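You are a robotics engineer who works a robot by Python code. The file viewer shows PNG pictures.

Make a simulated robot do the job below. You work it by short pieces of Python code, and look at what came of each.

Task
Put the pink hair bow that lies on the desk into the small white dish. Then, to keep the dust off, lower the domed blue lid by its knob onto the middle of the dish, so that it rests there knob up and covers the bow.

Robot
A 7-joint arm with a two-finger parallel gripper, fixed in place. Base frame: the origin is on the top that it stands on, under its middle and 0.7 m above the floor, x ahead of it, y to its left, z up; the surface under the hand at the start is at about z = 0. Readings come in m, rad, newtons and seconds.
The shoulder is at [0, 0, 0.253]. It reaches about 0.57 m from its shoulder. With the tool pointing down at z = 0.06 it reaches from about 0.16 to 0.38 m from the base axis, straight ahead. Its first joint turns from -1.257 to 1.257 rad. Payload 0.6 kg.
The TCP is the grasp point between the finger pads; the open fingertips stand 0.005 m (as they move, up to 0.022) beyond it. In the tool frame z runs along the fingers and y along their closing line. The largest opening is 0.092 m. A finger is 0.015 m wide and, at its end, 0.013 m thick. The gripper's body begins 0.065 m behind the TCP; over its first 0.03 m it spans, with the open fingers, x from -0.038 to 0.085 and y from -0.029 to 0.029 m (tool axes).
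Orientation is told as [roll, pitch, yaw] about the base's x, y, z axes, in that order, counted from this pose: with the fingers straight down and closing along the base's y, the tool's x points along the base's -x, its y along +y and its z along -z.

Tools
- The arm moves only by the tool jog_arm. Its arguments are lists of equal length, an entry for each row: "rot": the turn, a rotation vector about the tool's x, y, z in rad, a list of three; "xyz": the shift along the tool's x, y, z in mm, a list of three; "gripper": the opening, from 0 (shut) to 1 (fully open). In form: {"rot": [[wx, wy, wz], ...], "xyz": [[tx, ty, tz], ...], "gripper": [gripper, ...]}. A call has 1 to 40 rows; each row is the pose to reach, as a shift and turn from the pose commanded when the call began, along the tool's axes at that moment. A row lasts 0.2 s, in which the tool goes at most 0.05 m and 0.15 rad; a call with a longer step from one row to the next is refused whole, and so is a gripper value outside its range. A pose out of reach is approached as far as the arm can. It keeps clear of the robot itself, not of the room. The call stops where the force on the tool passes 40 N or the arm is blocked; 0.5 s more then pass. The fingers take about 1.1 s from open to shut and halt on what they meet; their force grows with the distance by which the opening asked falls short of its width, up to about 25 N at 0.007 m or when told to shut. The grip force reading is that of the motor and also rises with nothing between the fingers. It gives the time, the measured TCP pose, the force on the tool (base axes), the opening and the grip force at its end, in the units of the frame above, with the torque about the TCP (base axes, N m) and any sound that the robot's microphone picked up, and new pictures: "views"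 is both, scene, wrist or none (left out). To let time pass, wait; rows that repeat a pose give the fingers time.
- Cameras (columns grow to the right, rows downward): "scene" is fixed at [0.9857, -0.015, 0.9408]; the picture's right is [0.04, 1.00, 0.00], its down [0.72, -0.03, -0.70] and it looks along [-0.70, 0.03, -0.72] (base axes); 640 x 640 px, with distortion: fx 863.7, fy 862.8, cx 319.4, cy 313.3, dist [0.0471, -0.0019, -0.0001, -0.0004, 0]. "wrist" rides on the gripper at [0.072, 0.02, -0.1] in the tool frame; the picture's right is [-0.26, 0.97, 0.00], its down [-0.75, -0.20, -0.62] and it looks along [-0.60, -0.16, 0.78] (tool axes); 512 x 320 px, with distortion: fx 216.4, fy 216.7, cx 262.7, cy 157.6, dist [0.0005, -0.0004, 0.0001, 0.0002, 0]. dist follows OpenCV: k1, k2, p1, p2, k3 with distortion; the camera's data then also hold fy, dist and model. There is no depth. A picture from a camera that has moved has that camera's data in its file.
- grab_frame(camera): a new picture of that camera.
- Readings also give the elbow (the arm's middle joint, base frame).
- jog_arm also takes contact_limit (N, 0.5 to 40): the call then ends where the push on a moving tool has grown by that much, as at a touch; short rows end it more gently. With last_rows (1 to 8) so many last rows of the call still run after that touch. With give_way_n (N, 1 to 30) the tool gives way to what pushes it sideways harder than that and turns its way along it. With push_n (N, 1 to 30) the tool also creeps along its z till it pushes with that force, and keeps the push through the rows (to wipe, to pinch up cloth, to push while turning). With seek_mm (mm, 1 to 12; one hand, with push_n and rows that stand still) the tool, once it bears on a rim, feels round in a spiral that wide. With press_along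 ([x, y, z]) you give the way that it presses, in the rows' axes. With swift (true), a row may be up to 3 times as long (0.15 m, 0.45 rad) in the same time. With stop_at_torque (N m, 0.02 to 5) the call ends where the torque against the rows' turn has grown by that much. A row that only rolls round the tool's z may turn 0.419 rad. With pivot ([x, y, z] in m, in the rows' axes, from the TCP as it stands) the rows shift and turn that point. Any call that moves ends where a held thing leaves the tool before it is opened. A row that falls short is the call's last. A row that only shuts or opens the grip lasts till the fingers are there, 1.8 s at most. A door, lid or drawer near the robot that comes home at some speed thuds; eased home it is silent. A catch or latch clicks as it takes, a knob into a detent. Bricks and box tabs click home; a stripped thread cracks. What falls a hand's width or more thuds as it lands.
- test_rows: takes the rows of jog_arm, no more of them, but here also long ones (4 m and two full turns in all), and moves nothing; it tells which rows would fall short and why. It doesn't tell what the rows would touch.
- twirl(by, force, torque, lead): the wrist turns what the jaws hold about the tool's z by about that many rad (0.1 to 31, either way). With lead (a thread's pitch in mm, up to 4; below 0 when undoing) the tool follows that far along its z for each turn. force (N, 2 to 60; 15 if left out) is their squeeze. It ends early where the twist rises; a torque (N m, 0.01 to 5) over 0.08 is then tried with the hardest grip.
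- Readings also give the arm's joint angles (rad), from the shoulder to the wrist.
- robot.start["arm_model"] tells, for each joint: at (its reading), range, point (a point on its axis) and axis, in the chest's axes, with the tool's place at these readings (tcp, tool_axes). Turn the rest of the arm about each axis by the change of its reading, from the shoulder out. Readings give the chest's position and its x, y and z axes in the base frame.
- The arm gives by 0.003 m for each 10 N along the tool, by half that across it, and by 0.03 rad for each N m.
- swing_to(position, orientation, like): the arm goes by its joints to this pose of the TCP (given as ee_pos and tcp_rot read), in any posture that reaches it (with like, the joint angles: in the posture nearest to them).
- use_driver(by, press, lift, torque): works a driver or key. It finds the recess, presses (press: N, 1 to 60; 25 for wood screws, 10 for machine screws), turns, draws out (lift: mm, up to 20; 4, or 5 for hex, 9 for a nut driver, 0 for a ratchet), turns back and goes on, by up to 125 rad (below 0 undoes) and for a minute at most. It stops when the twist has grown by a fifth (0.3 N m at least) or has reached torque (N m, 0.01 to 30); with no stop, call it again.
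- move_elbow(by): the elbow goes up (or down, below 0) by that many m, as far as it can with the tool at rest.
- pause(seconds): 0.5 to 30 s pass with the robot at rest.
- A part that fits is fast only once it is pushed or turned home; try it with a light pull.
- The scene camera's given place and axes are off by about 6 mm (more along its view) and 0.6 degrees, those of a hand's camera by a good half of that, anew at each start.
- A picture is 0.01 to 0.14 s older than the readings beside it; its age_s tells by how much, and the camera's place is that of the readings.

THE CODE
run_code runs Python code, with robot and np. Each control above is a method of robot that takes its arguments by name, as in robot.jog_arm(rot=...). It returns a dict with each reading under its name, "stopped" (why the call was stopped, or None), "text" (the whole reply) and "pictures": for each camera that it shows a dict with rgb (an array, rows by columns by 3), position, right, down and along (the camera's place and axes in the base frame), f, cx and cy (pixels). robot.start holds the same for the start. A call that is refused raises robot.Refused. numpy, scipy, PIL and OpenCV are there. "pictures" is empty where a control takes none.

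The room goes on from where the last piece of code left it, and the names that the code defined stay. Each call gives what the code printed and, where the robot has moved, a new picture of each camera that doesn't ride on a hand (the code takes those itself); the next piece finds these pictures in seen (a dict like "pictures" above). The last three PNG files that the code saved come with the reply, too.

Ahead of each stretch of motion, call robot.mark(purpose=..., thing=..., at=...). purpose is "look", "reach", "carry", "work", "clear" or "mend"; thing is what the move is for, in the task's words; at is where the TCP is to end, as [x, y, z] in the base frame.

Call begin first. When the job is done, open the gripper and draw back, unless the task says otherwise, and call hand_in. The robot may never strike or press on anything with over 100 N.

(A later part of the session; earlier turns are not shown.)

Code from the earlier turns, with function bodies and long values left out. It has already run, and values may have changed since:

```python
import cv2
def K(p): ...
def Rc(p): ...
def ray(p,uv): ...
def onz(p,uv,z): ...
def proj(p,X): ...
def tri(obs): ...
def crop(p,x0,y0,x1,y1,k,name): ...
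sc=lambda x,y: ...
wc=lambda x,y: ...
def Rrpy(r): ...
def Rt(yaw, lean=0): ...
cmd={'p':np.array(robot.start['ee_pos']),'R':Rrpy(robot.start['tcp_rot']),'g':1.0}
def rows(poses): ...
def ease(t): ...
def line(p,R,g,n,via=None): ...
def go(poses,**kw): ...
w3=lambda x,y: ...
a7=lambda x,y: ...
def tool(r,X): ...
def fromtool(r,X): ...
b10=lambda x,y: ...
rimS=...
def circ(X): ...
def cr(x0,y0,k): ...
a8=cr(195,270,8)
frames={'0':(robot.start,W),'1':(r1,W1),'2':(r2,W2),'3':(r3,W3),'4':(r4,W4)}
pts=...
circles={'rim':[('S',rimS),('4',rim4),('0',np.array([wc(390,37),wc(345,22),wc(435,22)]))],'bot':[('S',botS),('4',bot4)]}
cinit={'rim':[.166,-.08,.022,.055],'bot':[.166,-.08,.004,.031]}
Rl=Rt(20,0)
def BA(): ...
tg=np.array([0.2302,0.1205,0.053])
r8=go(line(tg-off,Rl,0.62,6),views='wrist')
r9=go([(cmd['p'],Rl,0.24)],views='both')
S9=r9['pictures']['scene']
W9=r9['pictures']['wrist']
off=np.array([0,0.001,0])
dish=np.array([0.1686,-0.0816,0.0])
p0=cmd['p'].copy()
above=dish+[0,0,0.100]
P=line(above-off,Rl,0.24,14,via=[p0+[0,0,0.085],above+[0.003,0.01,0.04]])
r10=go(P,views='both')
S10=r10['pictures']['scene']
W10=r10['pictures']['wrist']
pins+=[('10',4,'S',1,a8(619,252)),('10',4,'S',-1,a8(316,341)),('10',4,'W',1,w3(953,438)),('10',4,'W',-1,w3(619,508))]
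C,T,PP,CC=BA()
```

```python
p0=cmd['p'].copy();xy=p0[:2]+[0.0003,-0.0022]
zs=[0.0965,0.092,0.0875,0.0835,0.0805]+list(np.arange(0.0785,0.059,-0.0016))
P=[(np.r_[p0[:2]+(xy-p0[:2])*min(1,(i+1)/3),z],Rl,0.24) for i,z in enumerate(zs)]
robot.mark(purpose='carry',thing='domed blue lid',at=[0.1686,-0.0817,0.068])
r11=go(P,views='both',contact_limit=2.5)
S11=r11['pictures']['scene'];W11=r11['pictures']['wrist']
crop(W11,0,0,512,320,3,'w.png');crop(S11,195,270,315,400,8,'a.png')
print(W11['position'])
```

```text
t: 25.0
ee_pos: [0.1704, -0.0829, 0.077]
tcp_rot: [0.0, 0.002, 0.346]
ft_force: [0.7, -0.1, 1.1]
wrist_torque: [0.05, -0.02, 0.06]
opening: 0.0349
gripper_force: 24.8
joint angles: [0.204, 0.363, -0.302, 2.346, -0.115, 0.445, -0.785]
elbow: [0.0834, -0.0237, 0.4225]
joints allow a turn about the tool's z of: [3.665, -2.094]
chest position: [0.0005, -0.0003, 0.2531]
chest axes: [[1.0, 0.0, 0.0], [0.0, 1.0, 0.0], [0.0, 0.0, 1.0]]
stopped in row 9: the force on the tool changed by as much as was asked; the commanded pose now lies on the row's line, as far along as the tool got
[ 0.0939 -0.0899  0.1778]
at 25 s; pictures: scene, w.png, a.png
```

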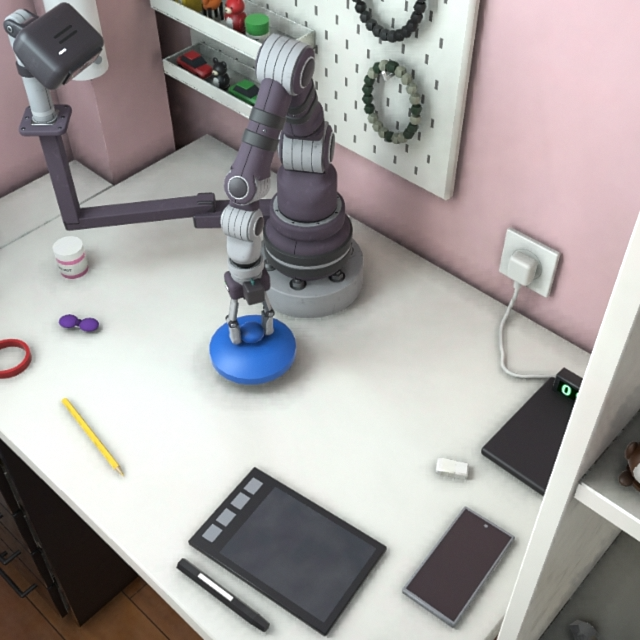

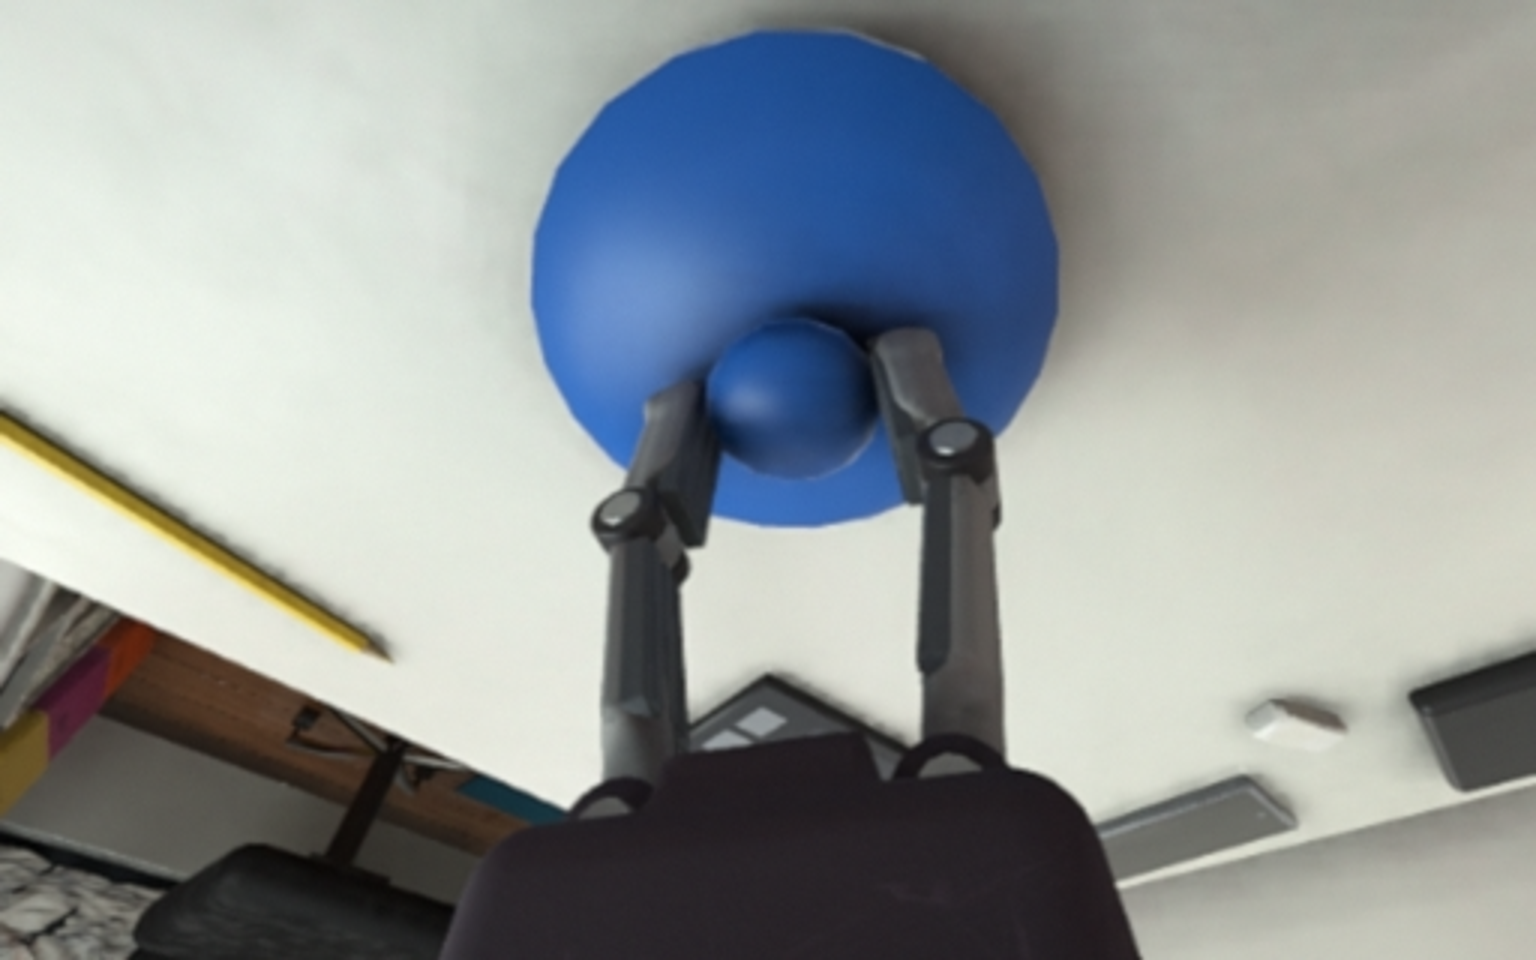

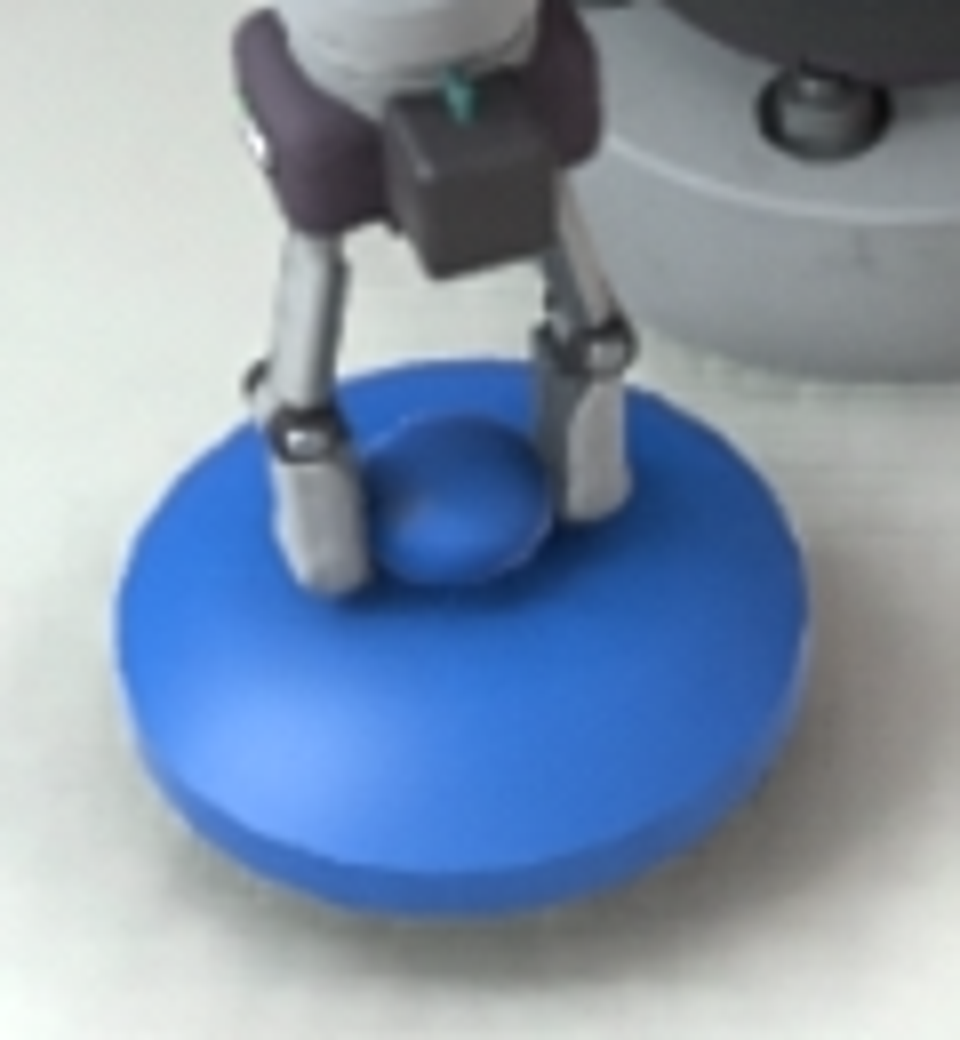

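```python
def bluepts(p,box):
    x0,y0,x1,y1=box;k=8
    im=cv2.resize(p['rgb'][y0:y1,x0:x1].astype(np.float32),None,fx=k,fy=k,interpolation=cv2.INTER_CUBIC)
    m=((im[...,2]-im[...,0])>45).astype(np.uint8)
    c=max(cv2.findContours(m,cv2.RETR_EXTERNAL,cv2.CHAIN_APPROX_NONE)[0],key=cv2.contourArea)
    h=cv2.convexHull(c)[:,0,:].astype(float)
    return (h+.5)/k-.5+[x0,y0]
for nm,p,z in (('10',S10,0.0618),('11',S11,0.0618-0.0243)):
    h=bluepts(p,(195,290,315,400));print(nm,h.min(0),h.max(0),circ(onz(C['S'],h,z-0.0055)))
l11=np.array([a8(*q) for q in [(470,358),(665,403),(765,485),(809,605),(755,738),(640,828),(440,873),(290,843),(172,760),(113,625),(140,520),(220,437)]])
print(circ(onz(C['S'],l11,0.0375)),circ(onz(C['S'],rimS,0.0265)))
r=robot.pause(seconds=1.0);print(r['text'])
```

```text
10 [209.1875 302.0625] [297.3125 372.9375] (array([ 0.1681, -0.0801,  0.0646]), np.float64(0.0020329363324473023))
11 [208.1875 314.1875] [295.3125 384.1875] (array([ 0.1681, -0.0834,  0.0642]), np.float64(0.0018125876134904339))
(array([ 0.168 , -0.0829,  0.0607]), np.float64(0.0005819924603492733)) (array([ 0.1684, -0.0817,  0.0545]), np.float64(0.0004955308387627865))
t: 26.0
ee_pos: [0.1704, -0.0829, 0.077]
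tcp_rot: [0.0, 0.002, 0.346]
ft_force: [0.0, -0.2, 0.7]
mean force: [-0.33, -0.07, -0.02]
wrist_torque: [0.05, -0.03, 0.03]
opening: 0.0349
gripper_force: 24.9
joint angles: [0.204, 0.363, -0.302, 2.344, -0.115, 0.447, -0.785]
elbow: [0.0834, -0.0237, 0.4225]
chest position: [0.0005, -0.0003, 0.2531]
chest axes: [[1.0, 0.0, 0.0], [0.0, 1.0, 0.0], [0.0, 0.0, 1.0]]
at 26 s; pictures: scene
```

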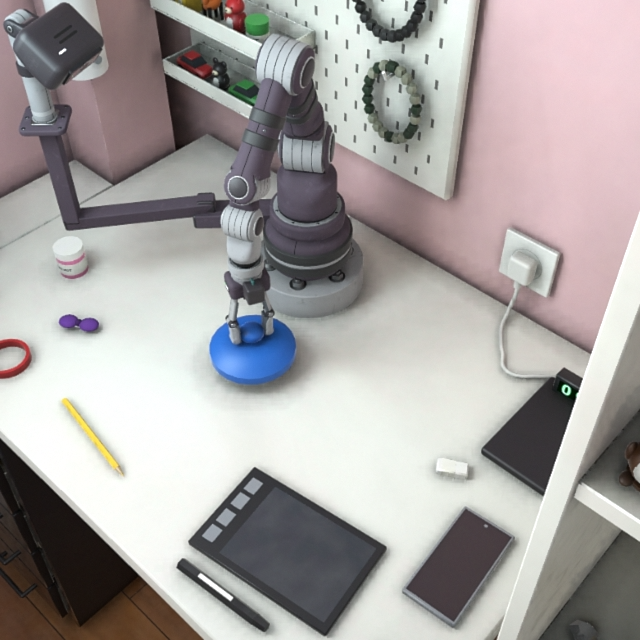

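```python
cmd.update(p=np.r_[xy,0.076],R=Rl)
xy2=xy+[0.0005,0.0016]
P=[(np.r_[(xy+xy2)/2,0.0762],Rl,0.24),(np.r_[xy2,0.0762],Rl,0.24)]+[(np.r_[xy2,z],Rl,0.24) for z in np.arange(0.0755,0.060,-0.0012)]
robot.mark(purpose='carry',thing='domed blue lid',at=[0.1686,-0.0817,0.072])
r12=go(P,views='both',contact_limit=3.0)
S12=r12['pictures']['scene'];W12=r12['pictures']['wrist']
crop(S12,195,270,315,400,8,'a.png')
print(W12['position'])
h=bluepts(S12,(195,290,315,400));print(h.min(0),h.max(0))
```

```text
t: 27.5
ee_pos: [0.1686, -0.083, 0.0782]
tcp_rot: [0.0, 0.002, 0.346]
ft_force: [0.3, -0.2, 0.3]
wrist_torque: [0.06, 0.0, -0.02]
opening: 0.0349
gripper_force: 25.0
joint angles: [0.202, 0.363, -0.298, 2.347, -0.113, 0.445, -0.78]
elbow: [0.0849, -0.0254, 0.4221]
joints allow a turn about the tool's z of: [3.665, -2.094]
chest position: [0.0005, -0.0003, 0.2531]
chest axes: [[1.0, 0.0, 0.0], [0.0, 1.0, 0.0], [0.0, 0.0, 1.0]]
stopped in row 5: the force on the tool changed by as much as was asked; the commanded pose now lies on the row's line, as far along as the tool got
[ 0.0939 -0.0893  0.179 ]
[209.0625 314.3125] [296.0625 384.1875]
at 28 s; pictures: scene, a.png
```

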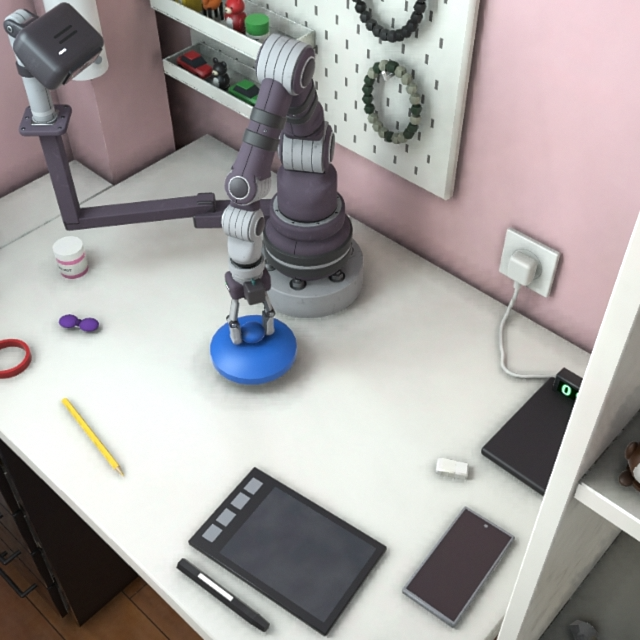

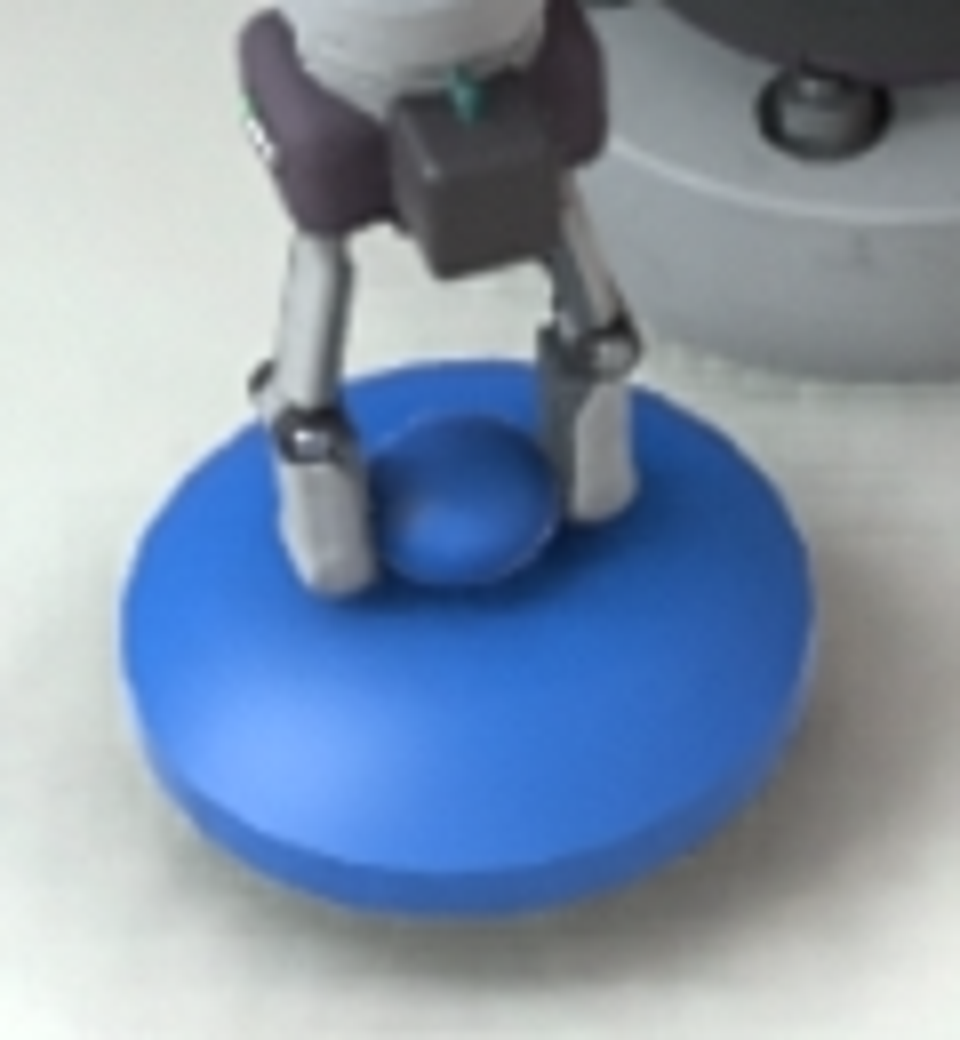

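```python
cmd.update(p=np.r_[xy2,0.076],R=Rl)
robot.mark(purpose='clear',thing='domed blue lid',at=[0.1686,-0.0817,0.077])
r13=go([(cmd['p'],Rl,0.65)],views='both')
S13=robot.grab_frame(camera='scene')['pictures']['scene'];W13=robot.grab_frame(camera='wrist')['pictures']['wrist']
crop(S13,195,270,315,400,8,'a.png');crop(W13,0,0,512,320,3,'w.png')
h=bluepts(S13,(195,290,315,400));print(h.min(0),h.max(0))
for p in (W9,W12,W13):
    h=bluepts(p,(160,0,370,190));print(h.min(0),h.max(0))
```

```text
t: 28.2
ee_pos: [0.1686, -0.083, 0.0782]
tcp_rot: [0.0, 0.002, 0.346]
ft_force: [0.4, -1.2, -0.1]
mean force: [-0.17, 0.32, 0.05]
wrist_torque: [-0.03, -0.01, -0.01]
opening: 0.0595
gripper_force: 0.1
joint angles: [0.202, 0.363, -0.298, 2.347, -0.113, 0.445, -0.78]
elbow: [0.0849, -0.0254, 0.4221]
joints allow a turn about the tool's z of: [3.665, -2.094]
chest position: [0.0005, -0.0003, 0.2531]
chest axes: [[1.0, 0.0, 0.0], [0.0, 1.0, 0.0], [0.0, 0.0, 1.0]]
[209.0625 314.3125] [296.0625 384.1875]
[175.9375   9.6875] [351.8125 175.0625]
[176.1875   9.6875] [351.5625 175.4375]
[176.3125   9.5625] [351.6875 175.5625]
at 28 s; pictures: scene, a.png, w.png
```

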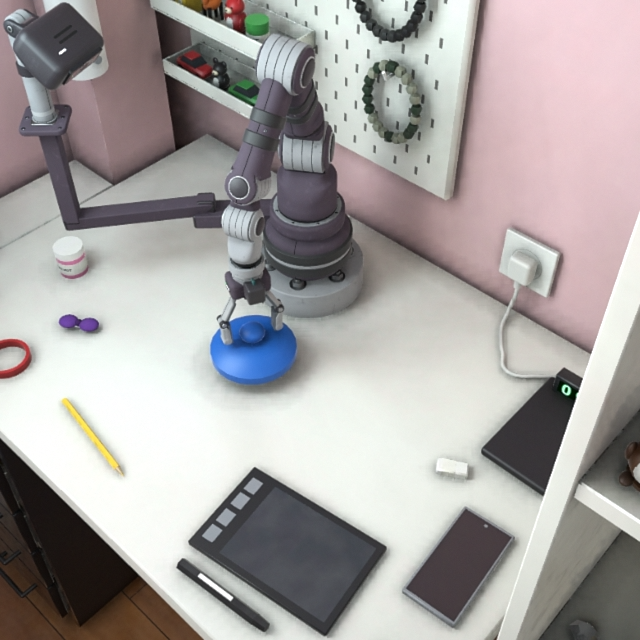

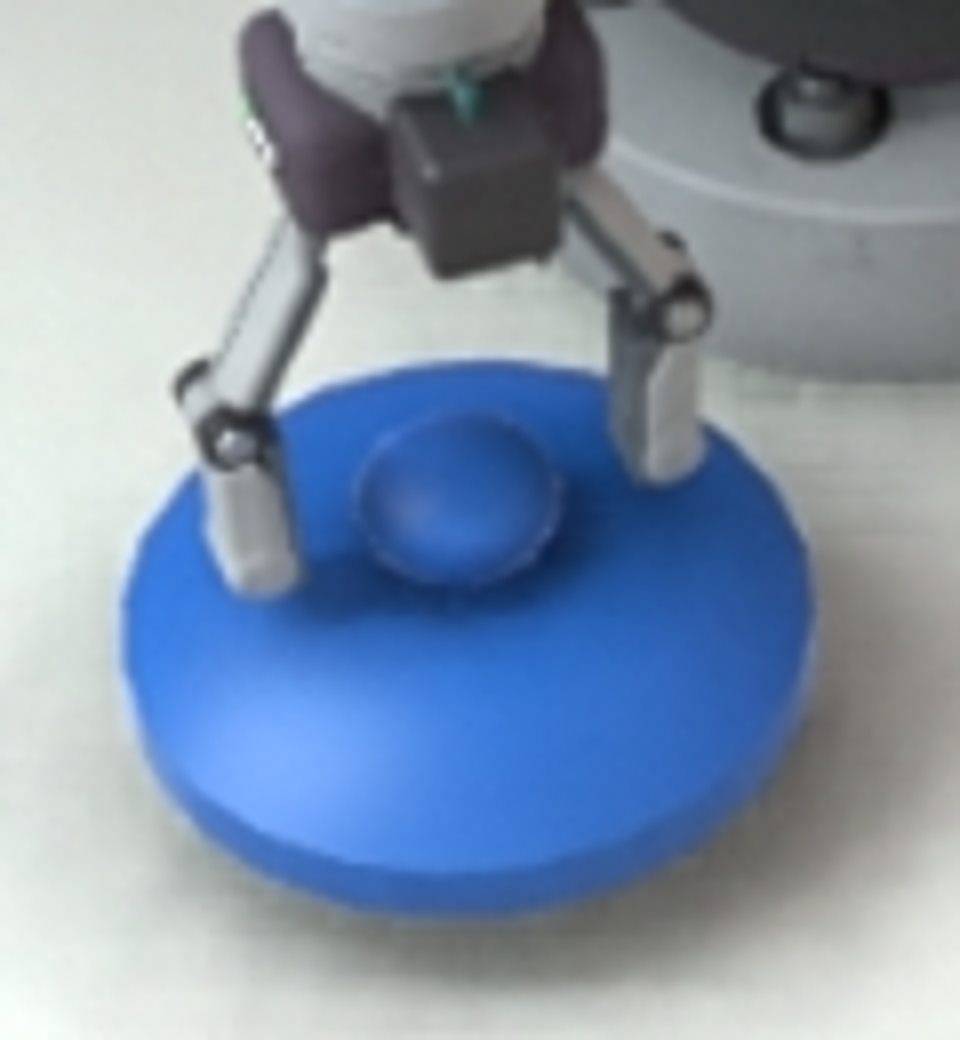

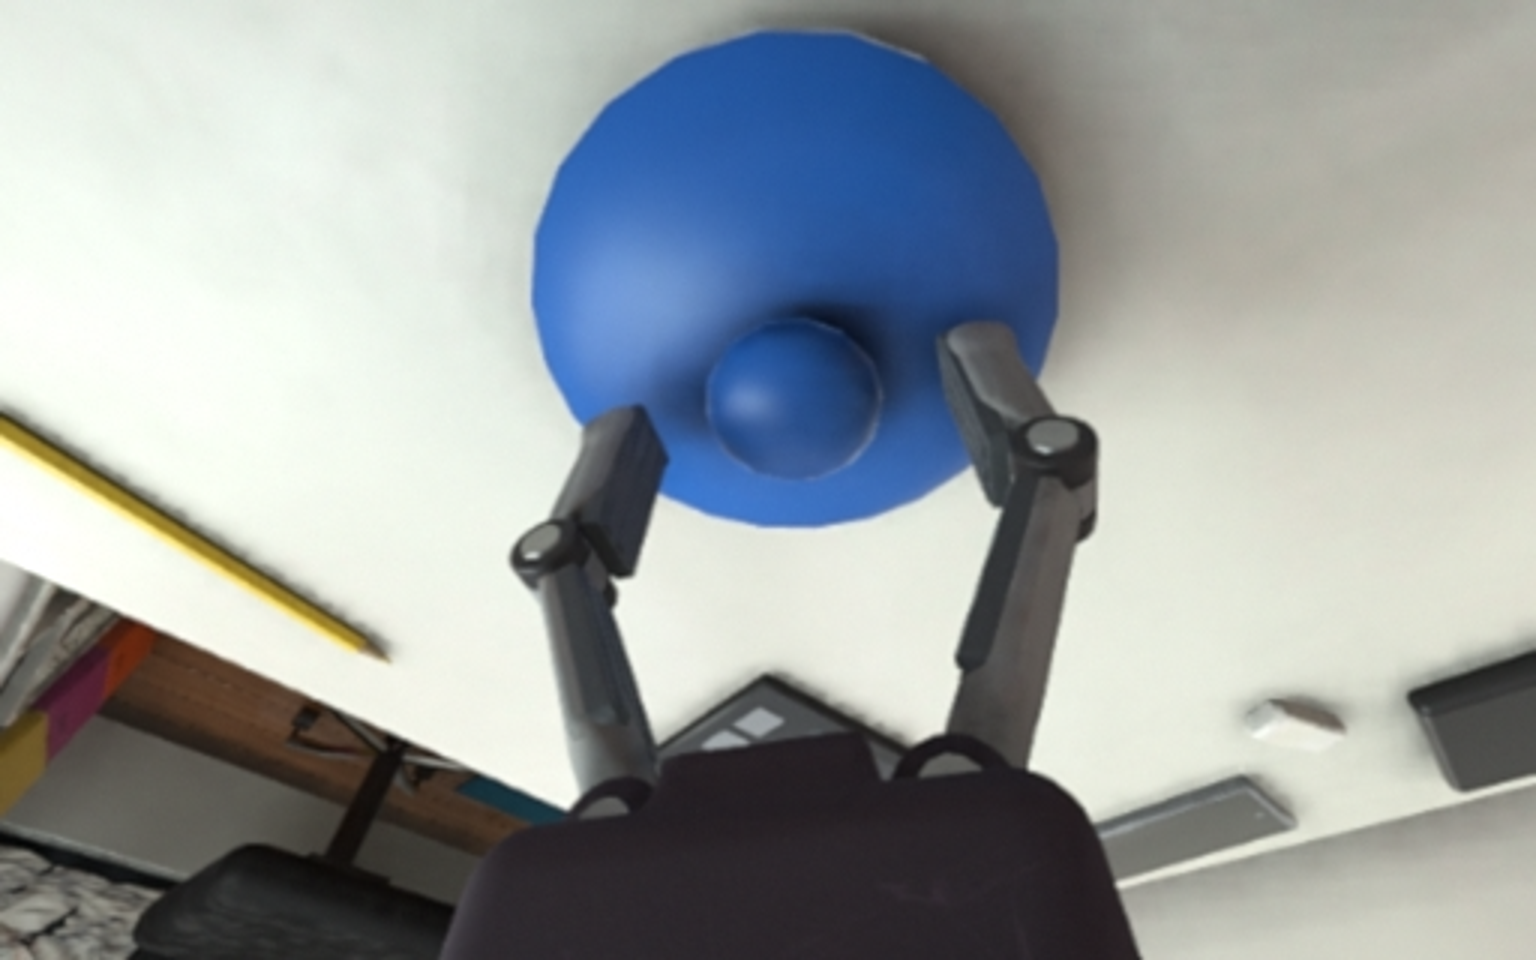

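```python
p0=cmd['p'].copy();end=np.array([0.195,-0.08,0.20])
P=line(end,Rl,1.0,8,via=[p0+[0,0,0.08]])
t=robot.test_rows(**rows(P))['text'];print(t);assert 'every row' in t
robot.mark(purpose='clear',thing='domed blue lid',at=end.tolist())
r14=go(P,views='both')
S14=r14['pictures']['scene'];W14=r14['pictures']['wrist']
crop(S14,195,290,315,400,8,'a.png');crop(W14,0,0,512,320,2,'w.png')
h=bluepts(S14,(195,290,315,400));print(h.min(0),h.max(0))
```

```text
every row is in reach
t: 30.4
ee_pos: [0.195, -0.0789, 0.2015]
tcp_rot: [-0.002, 0.0, 0.345]
ft_force: [-0.5, -0.3, 0.2]
wrist_torque: [-0.02, 0.02, -0.03]
opening: 0.0919
gripper_force: 0.0
joint angles: [0.12, 0.023, -0.265, 1.97, -0.009, 1.147, -0.724]
elbow: [0.0266, -0.0062, 0.4411]
joints allow a turn about the tool's z of: [3.665, -2.269]
chest position: [0.0005, -0.0003, 0.2531]
chest axes: [[1.0, 0.0, 0.0], [0.0, 1.0, 0.0], [0.0, 0.0, 1.0]]
[209.0625 314.3125] [296.1875 384.1875]
at 30 s; pictures: scene, a.png, w.png
```

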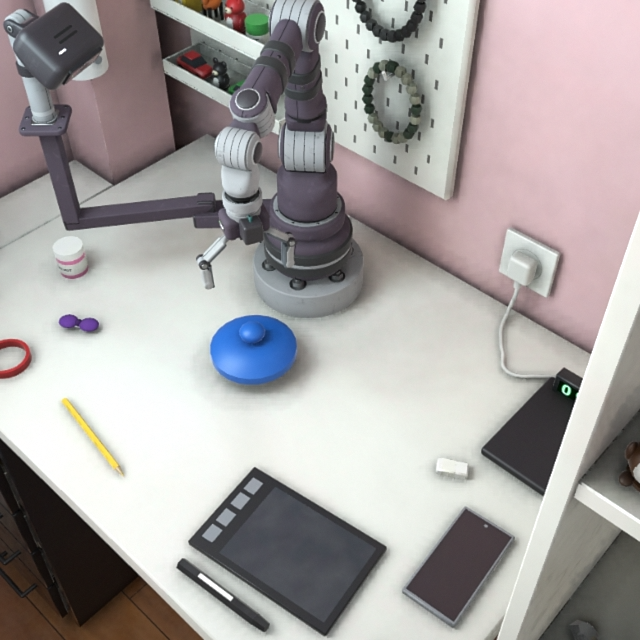

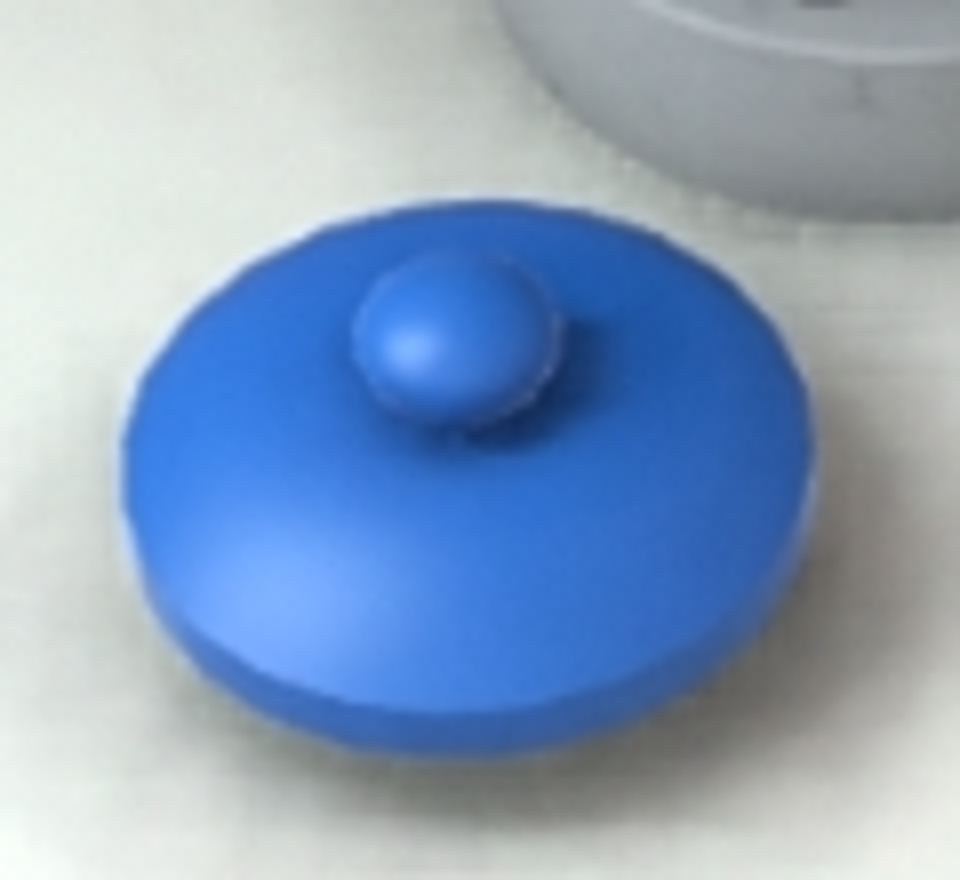

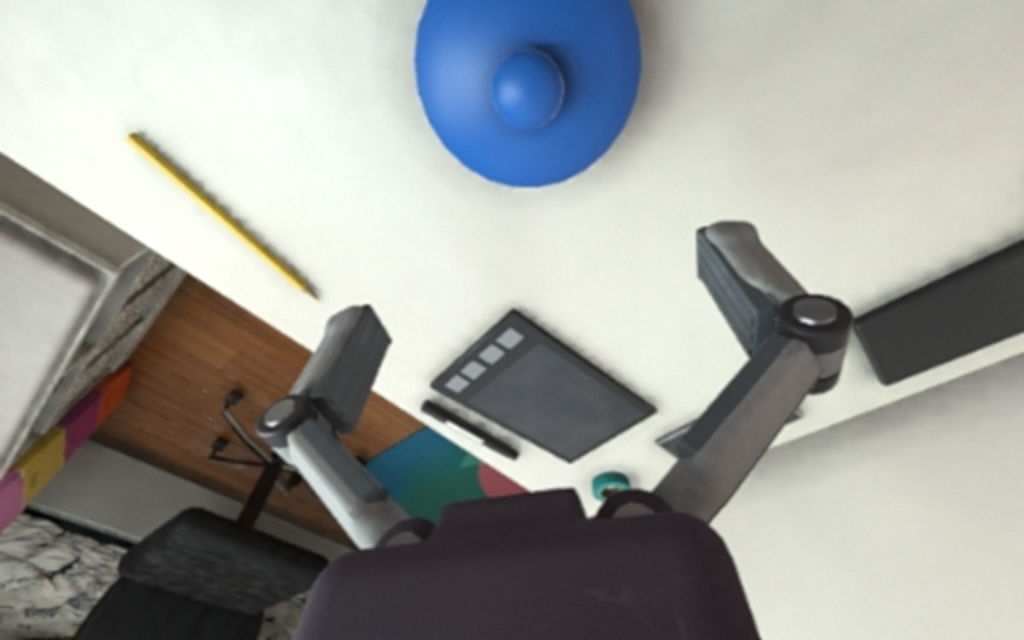

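Request:
hand_in()

```text
Handed in.
```

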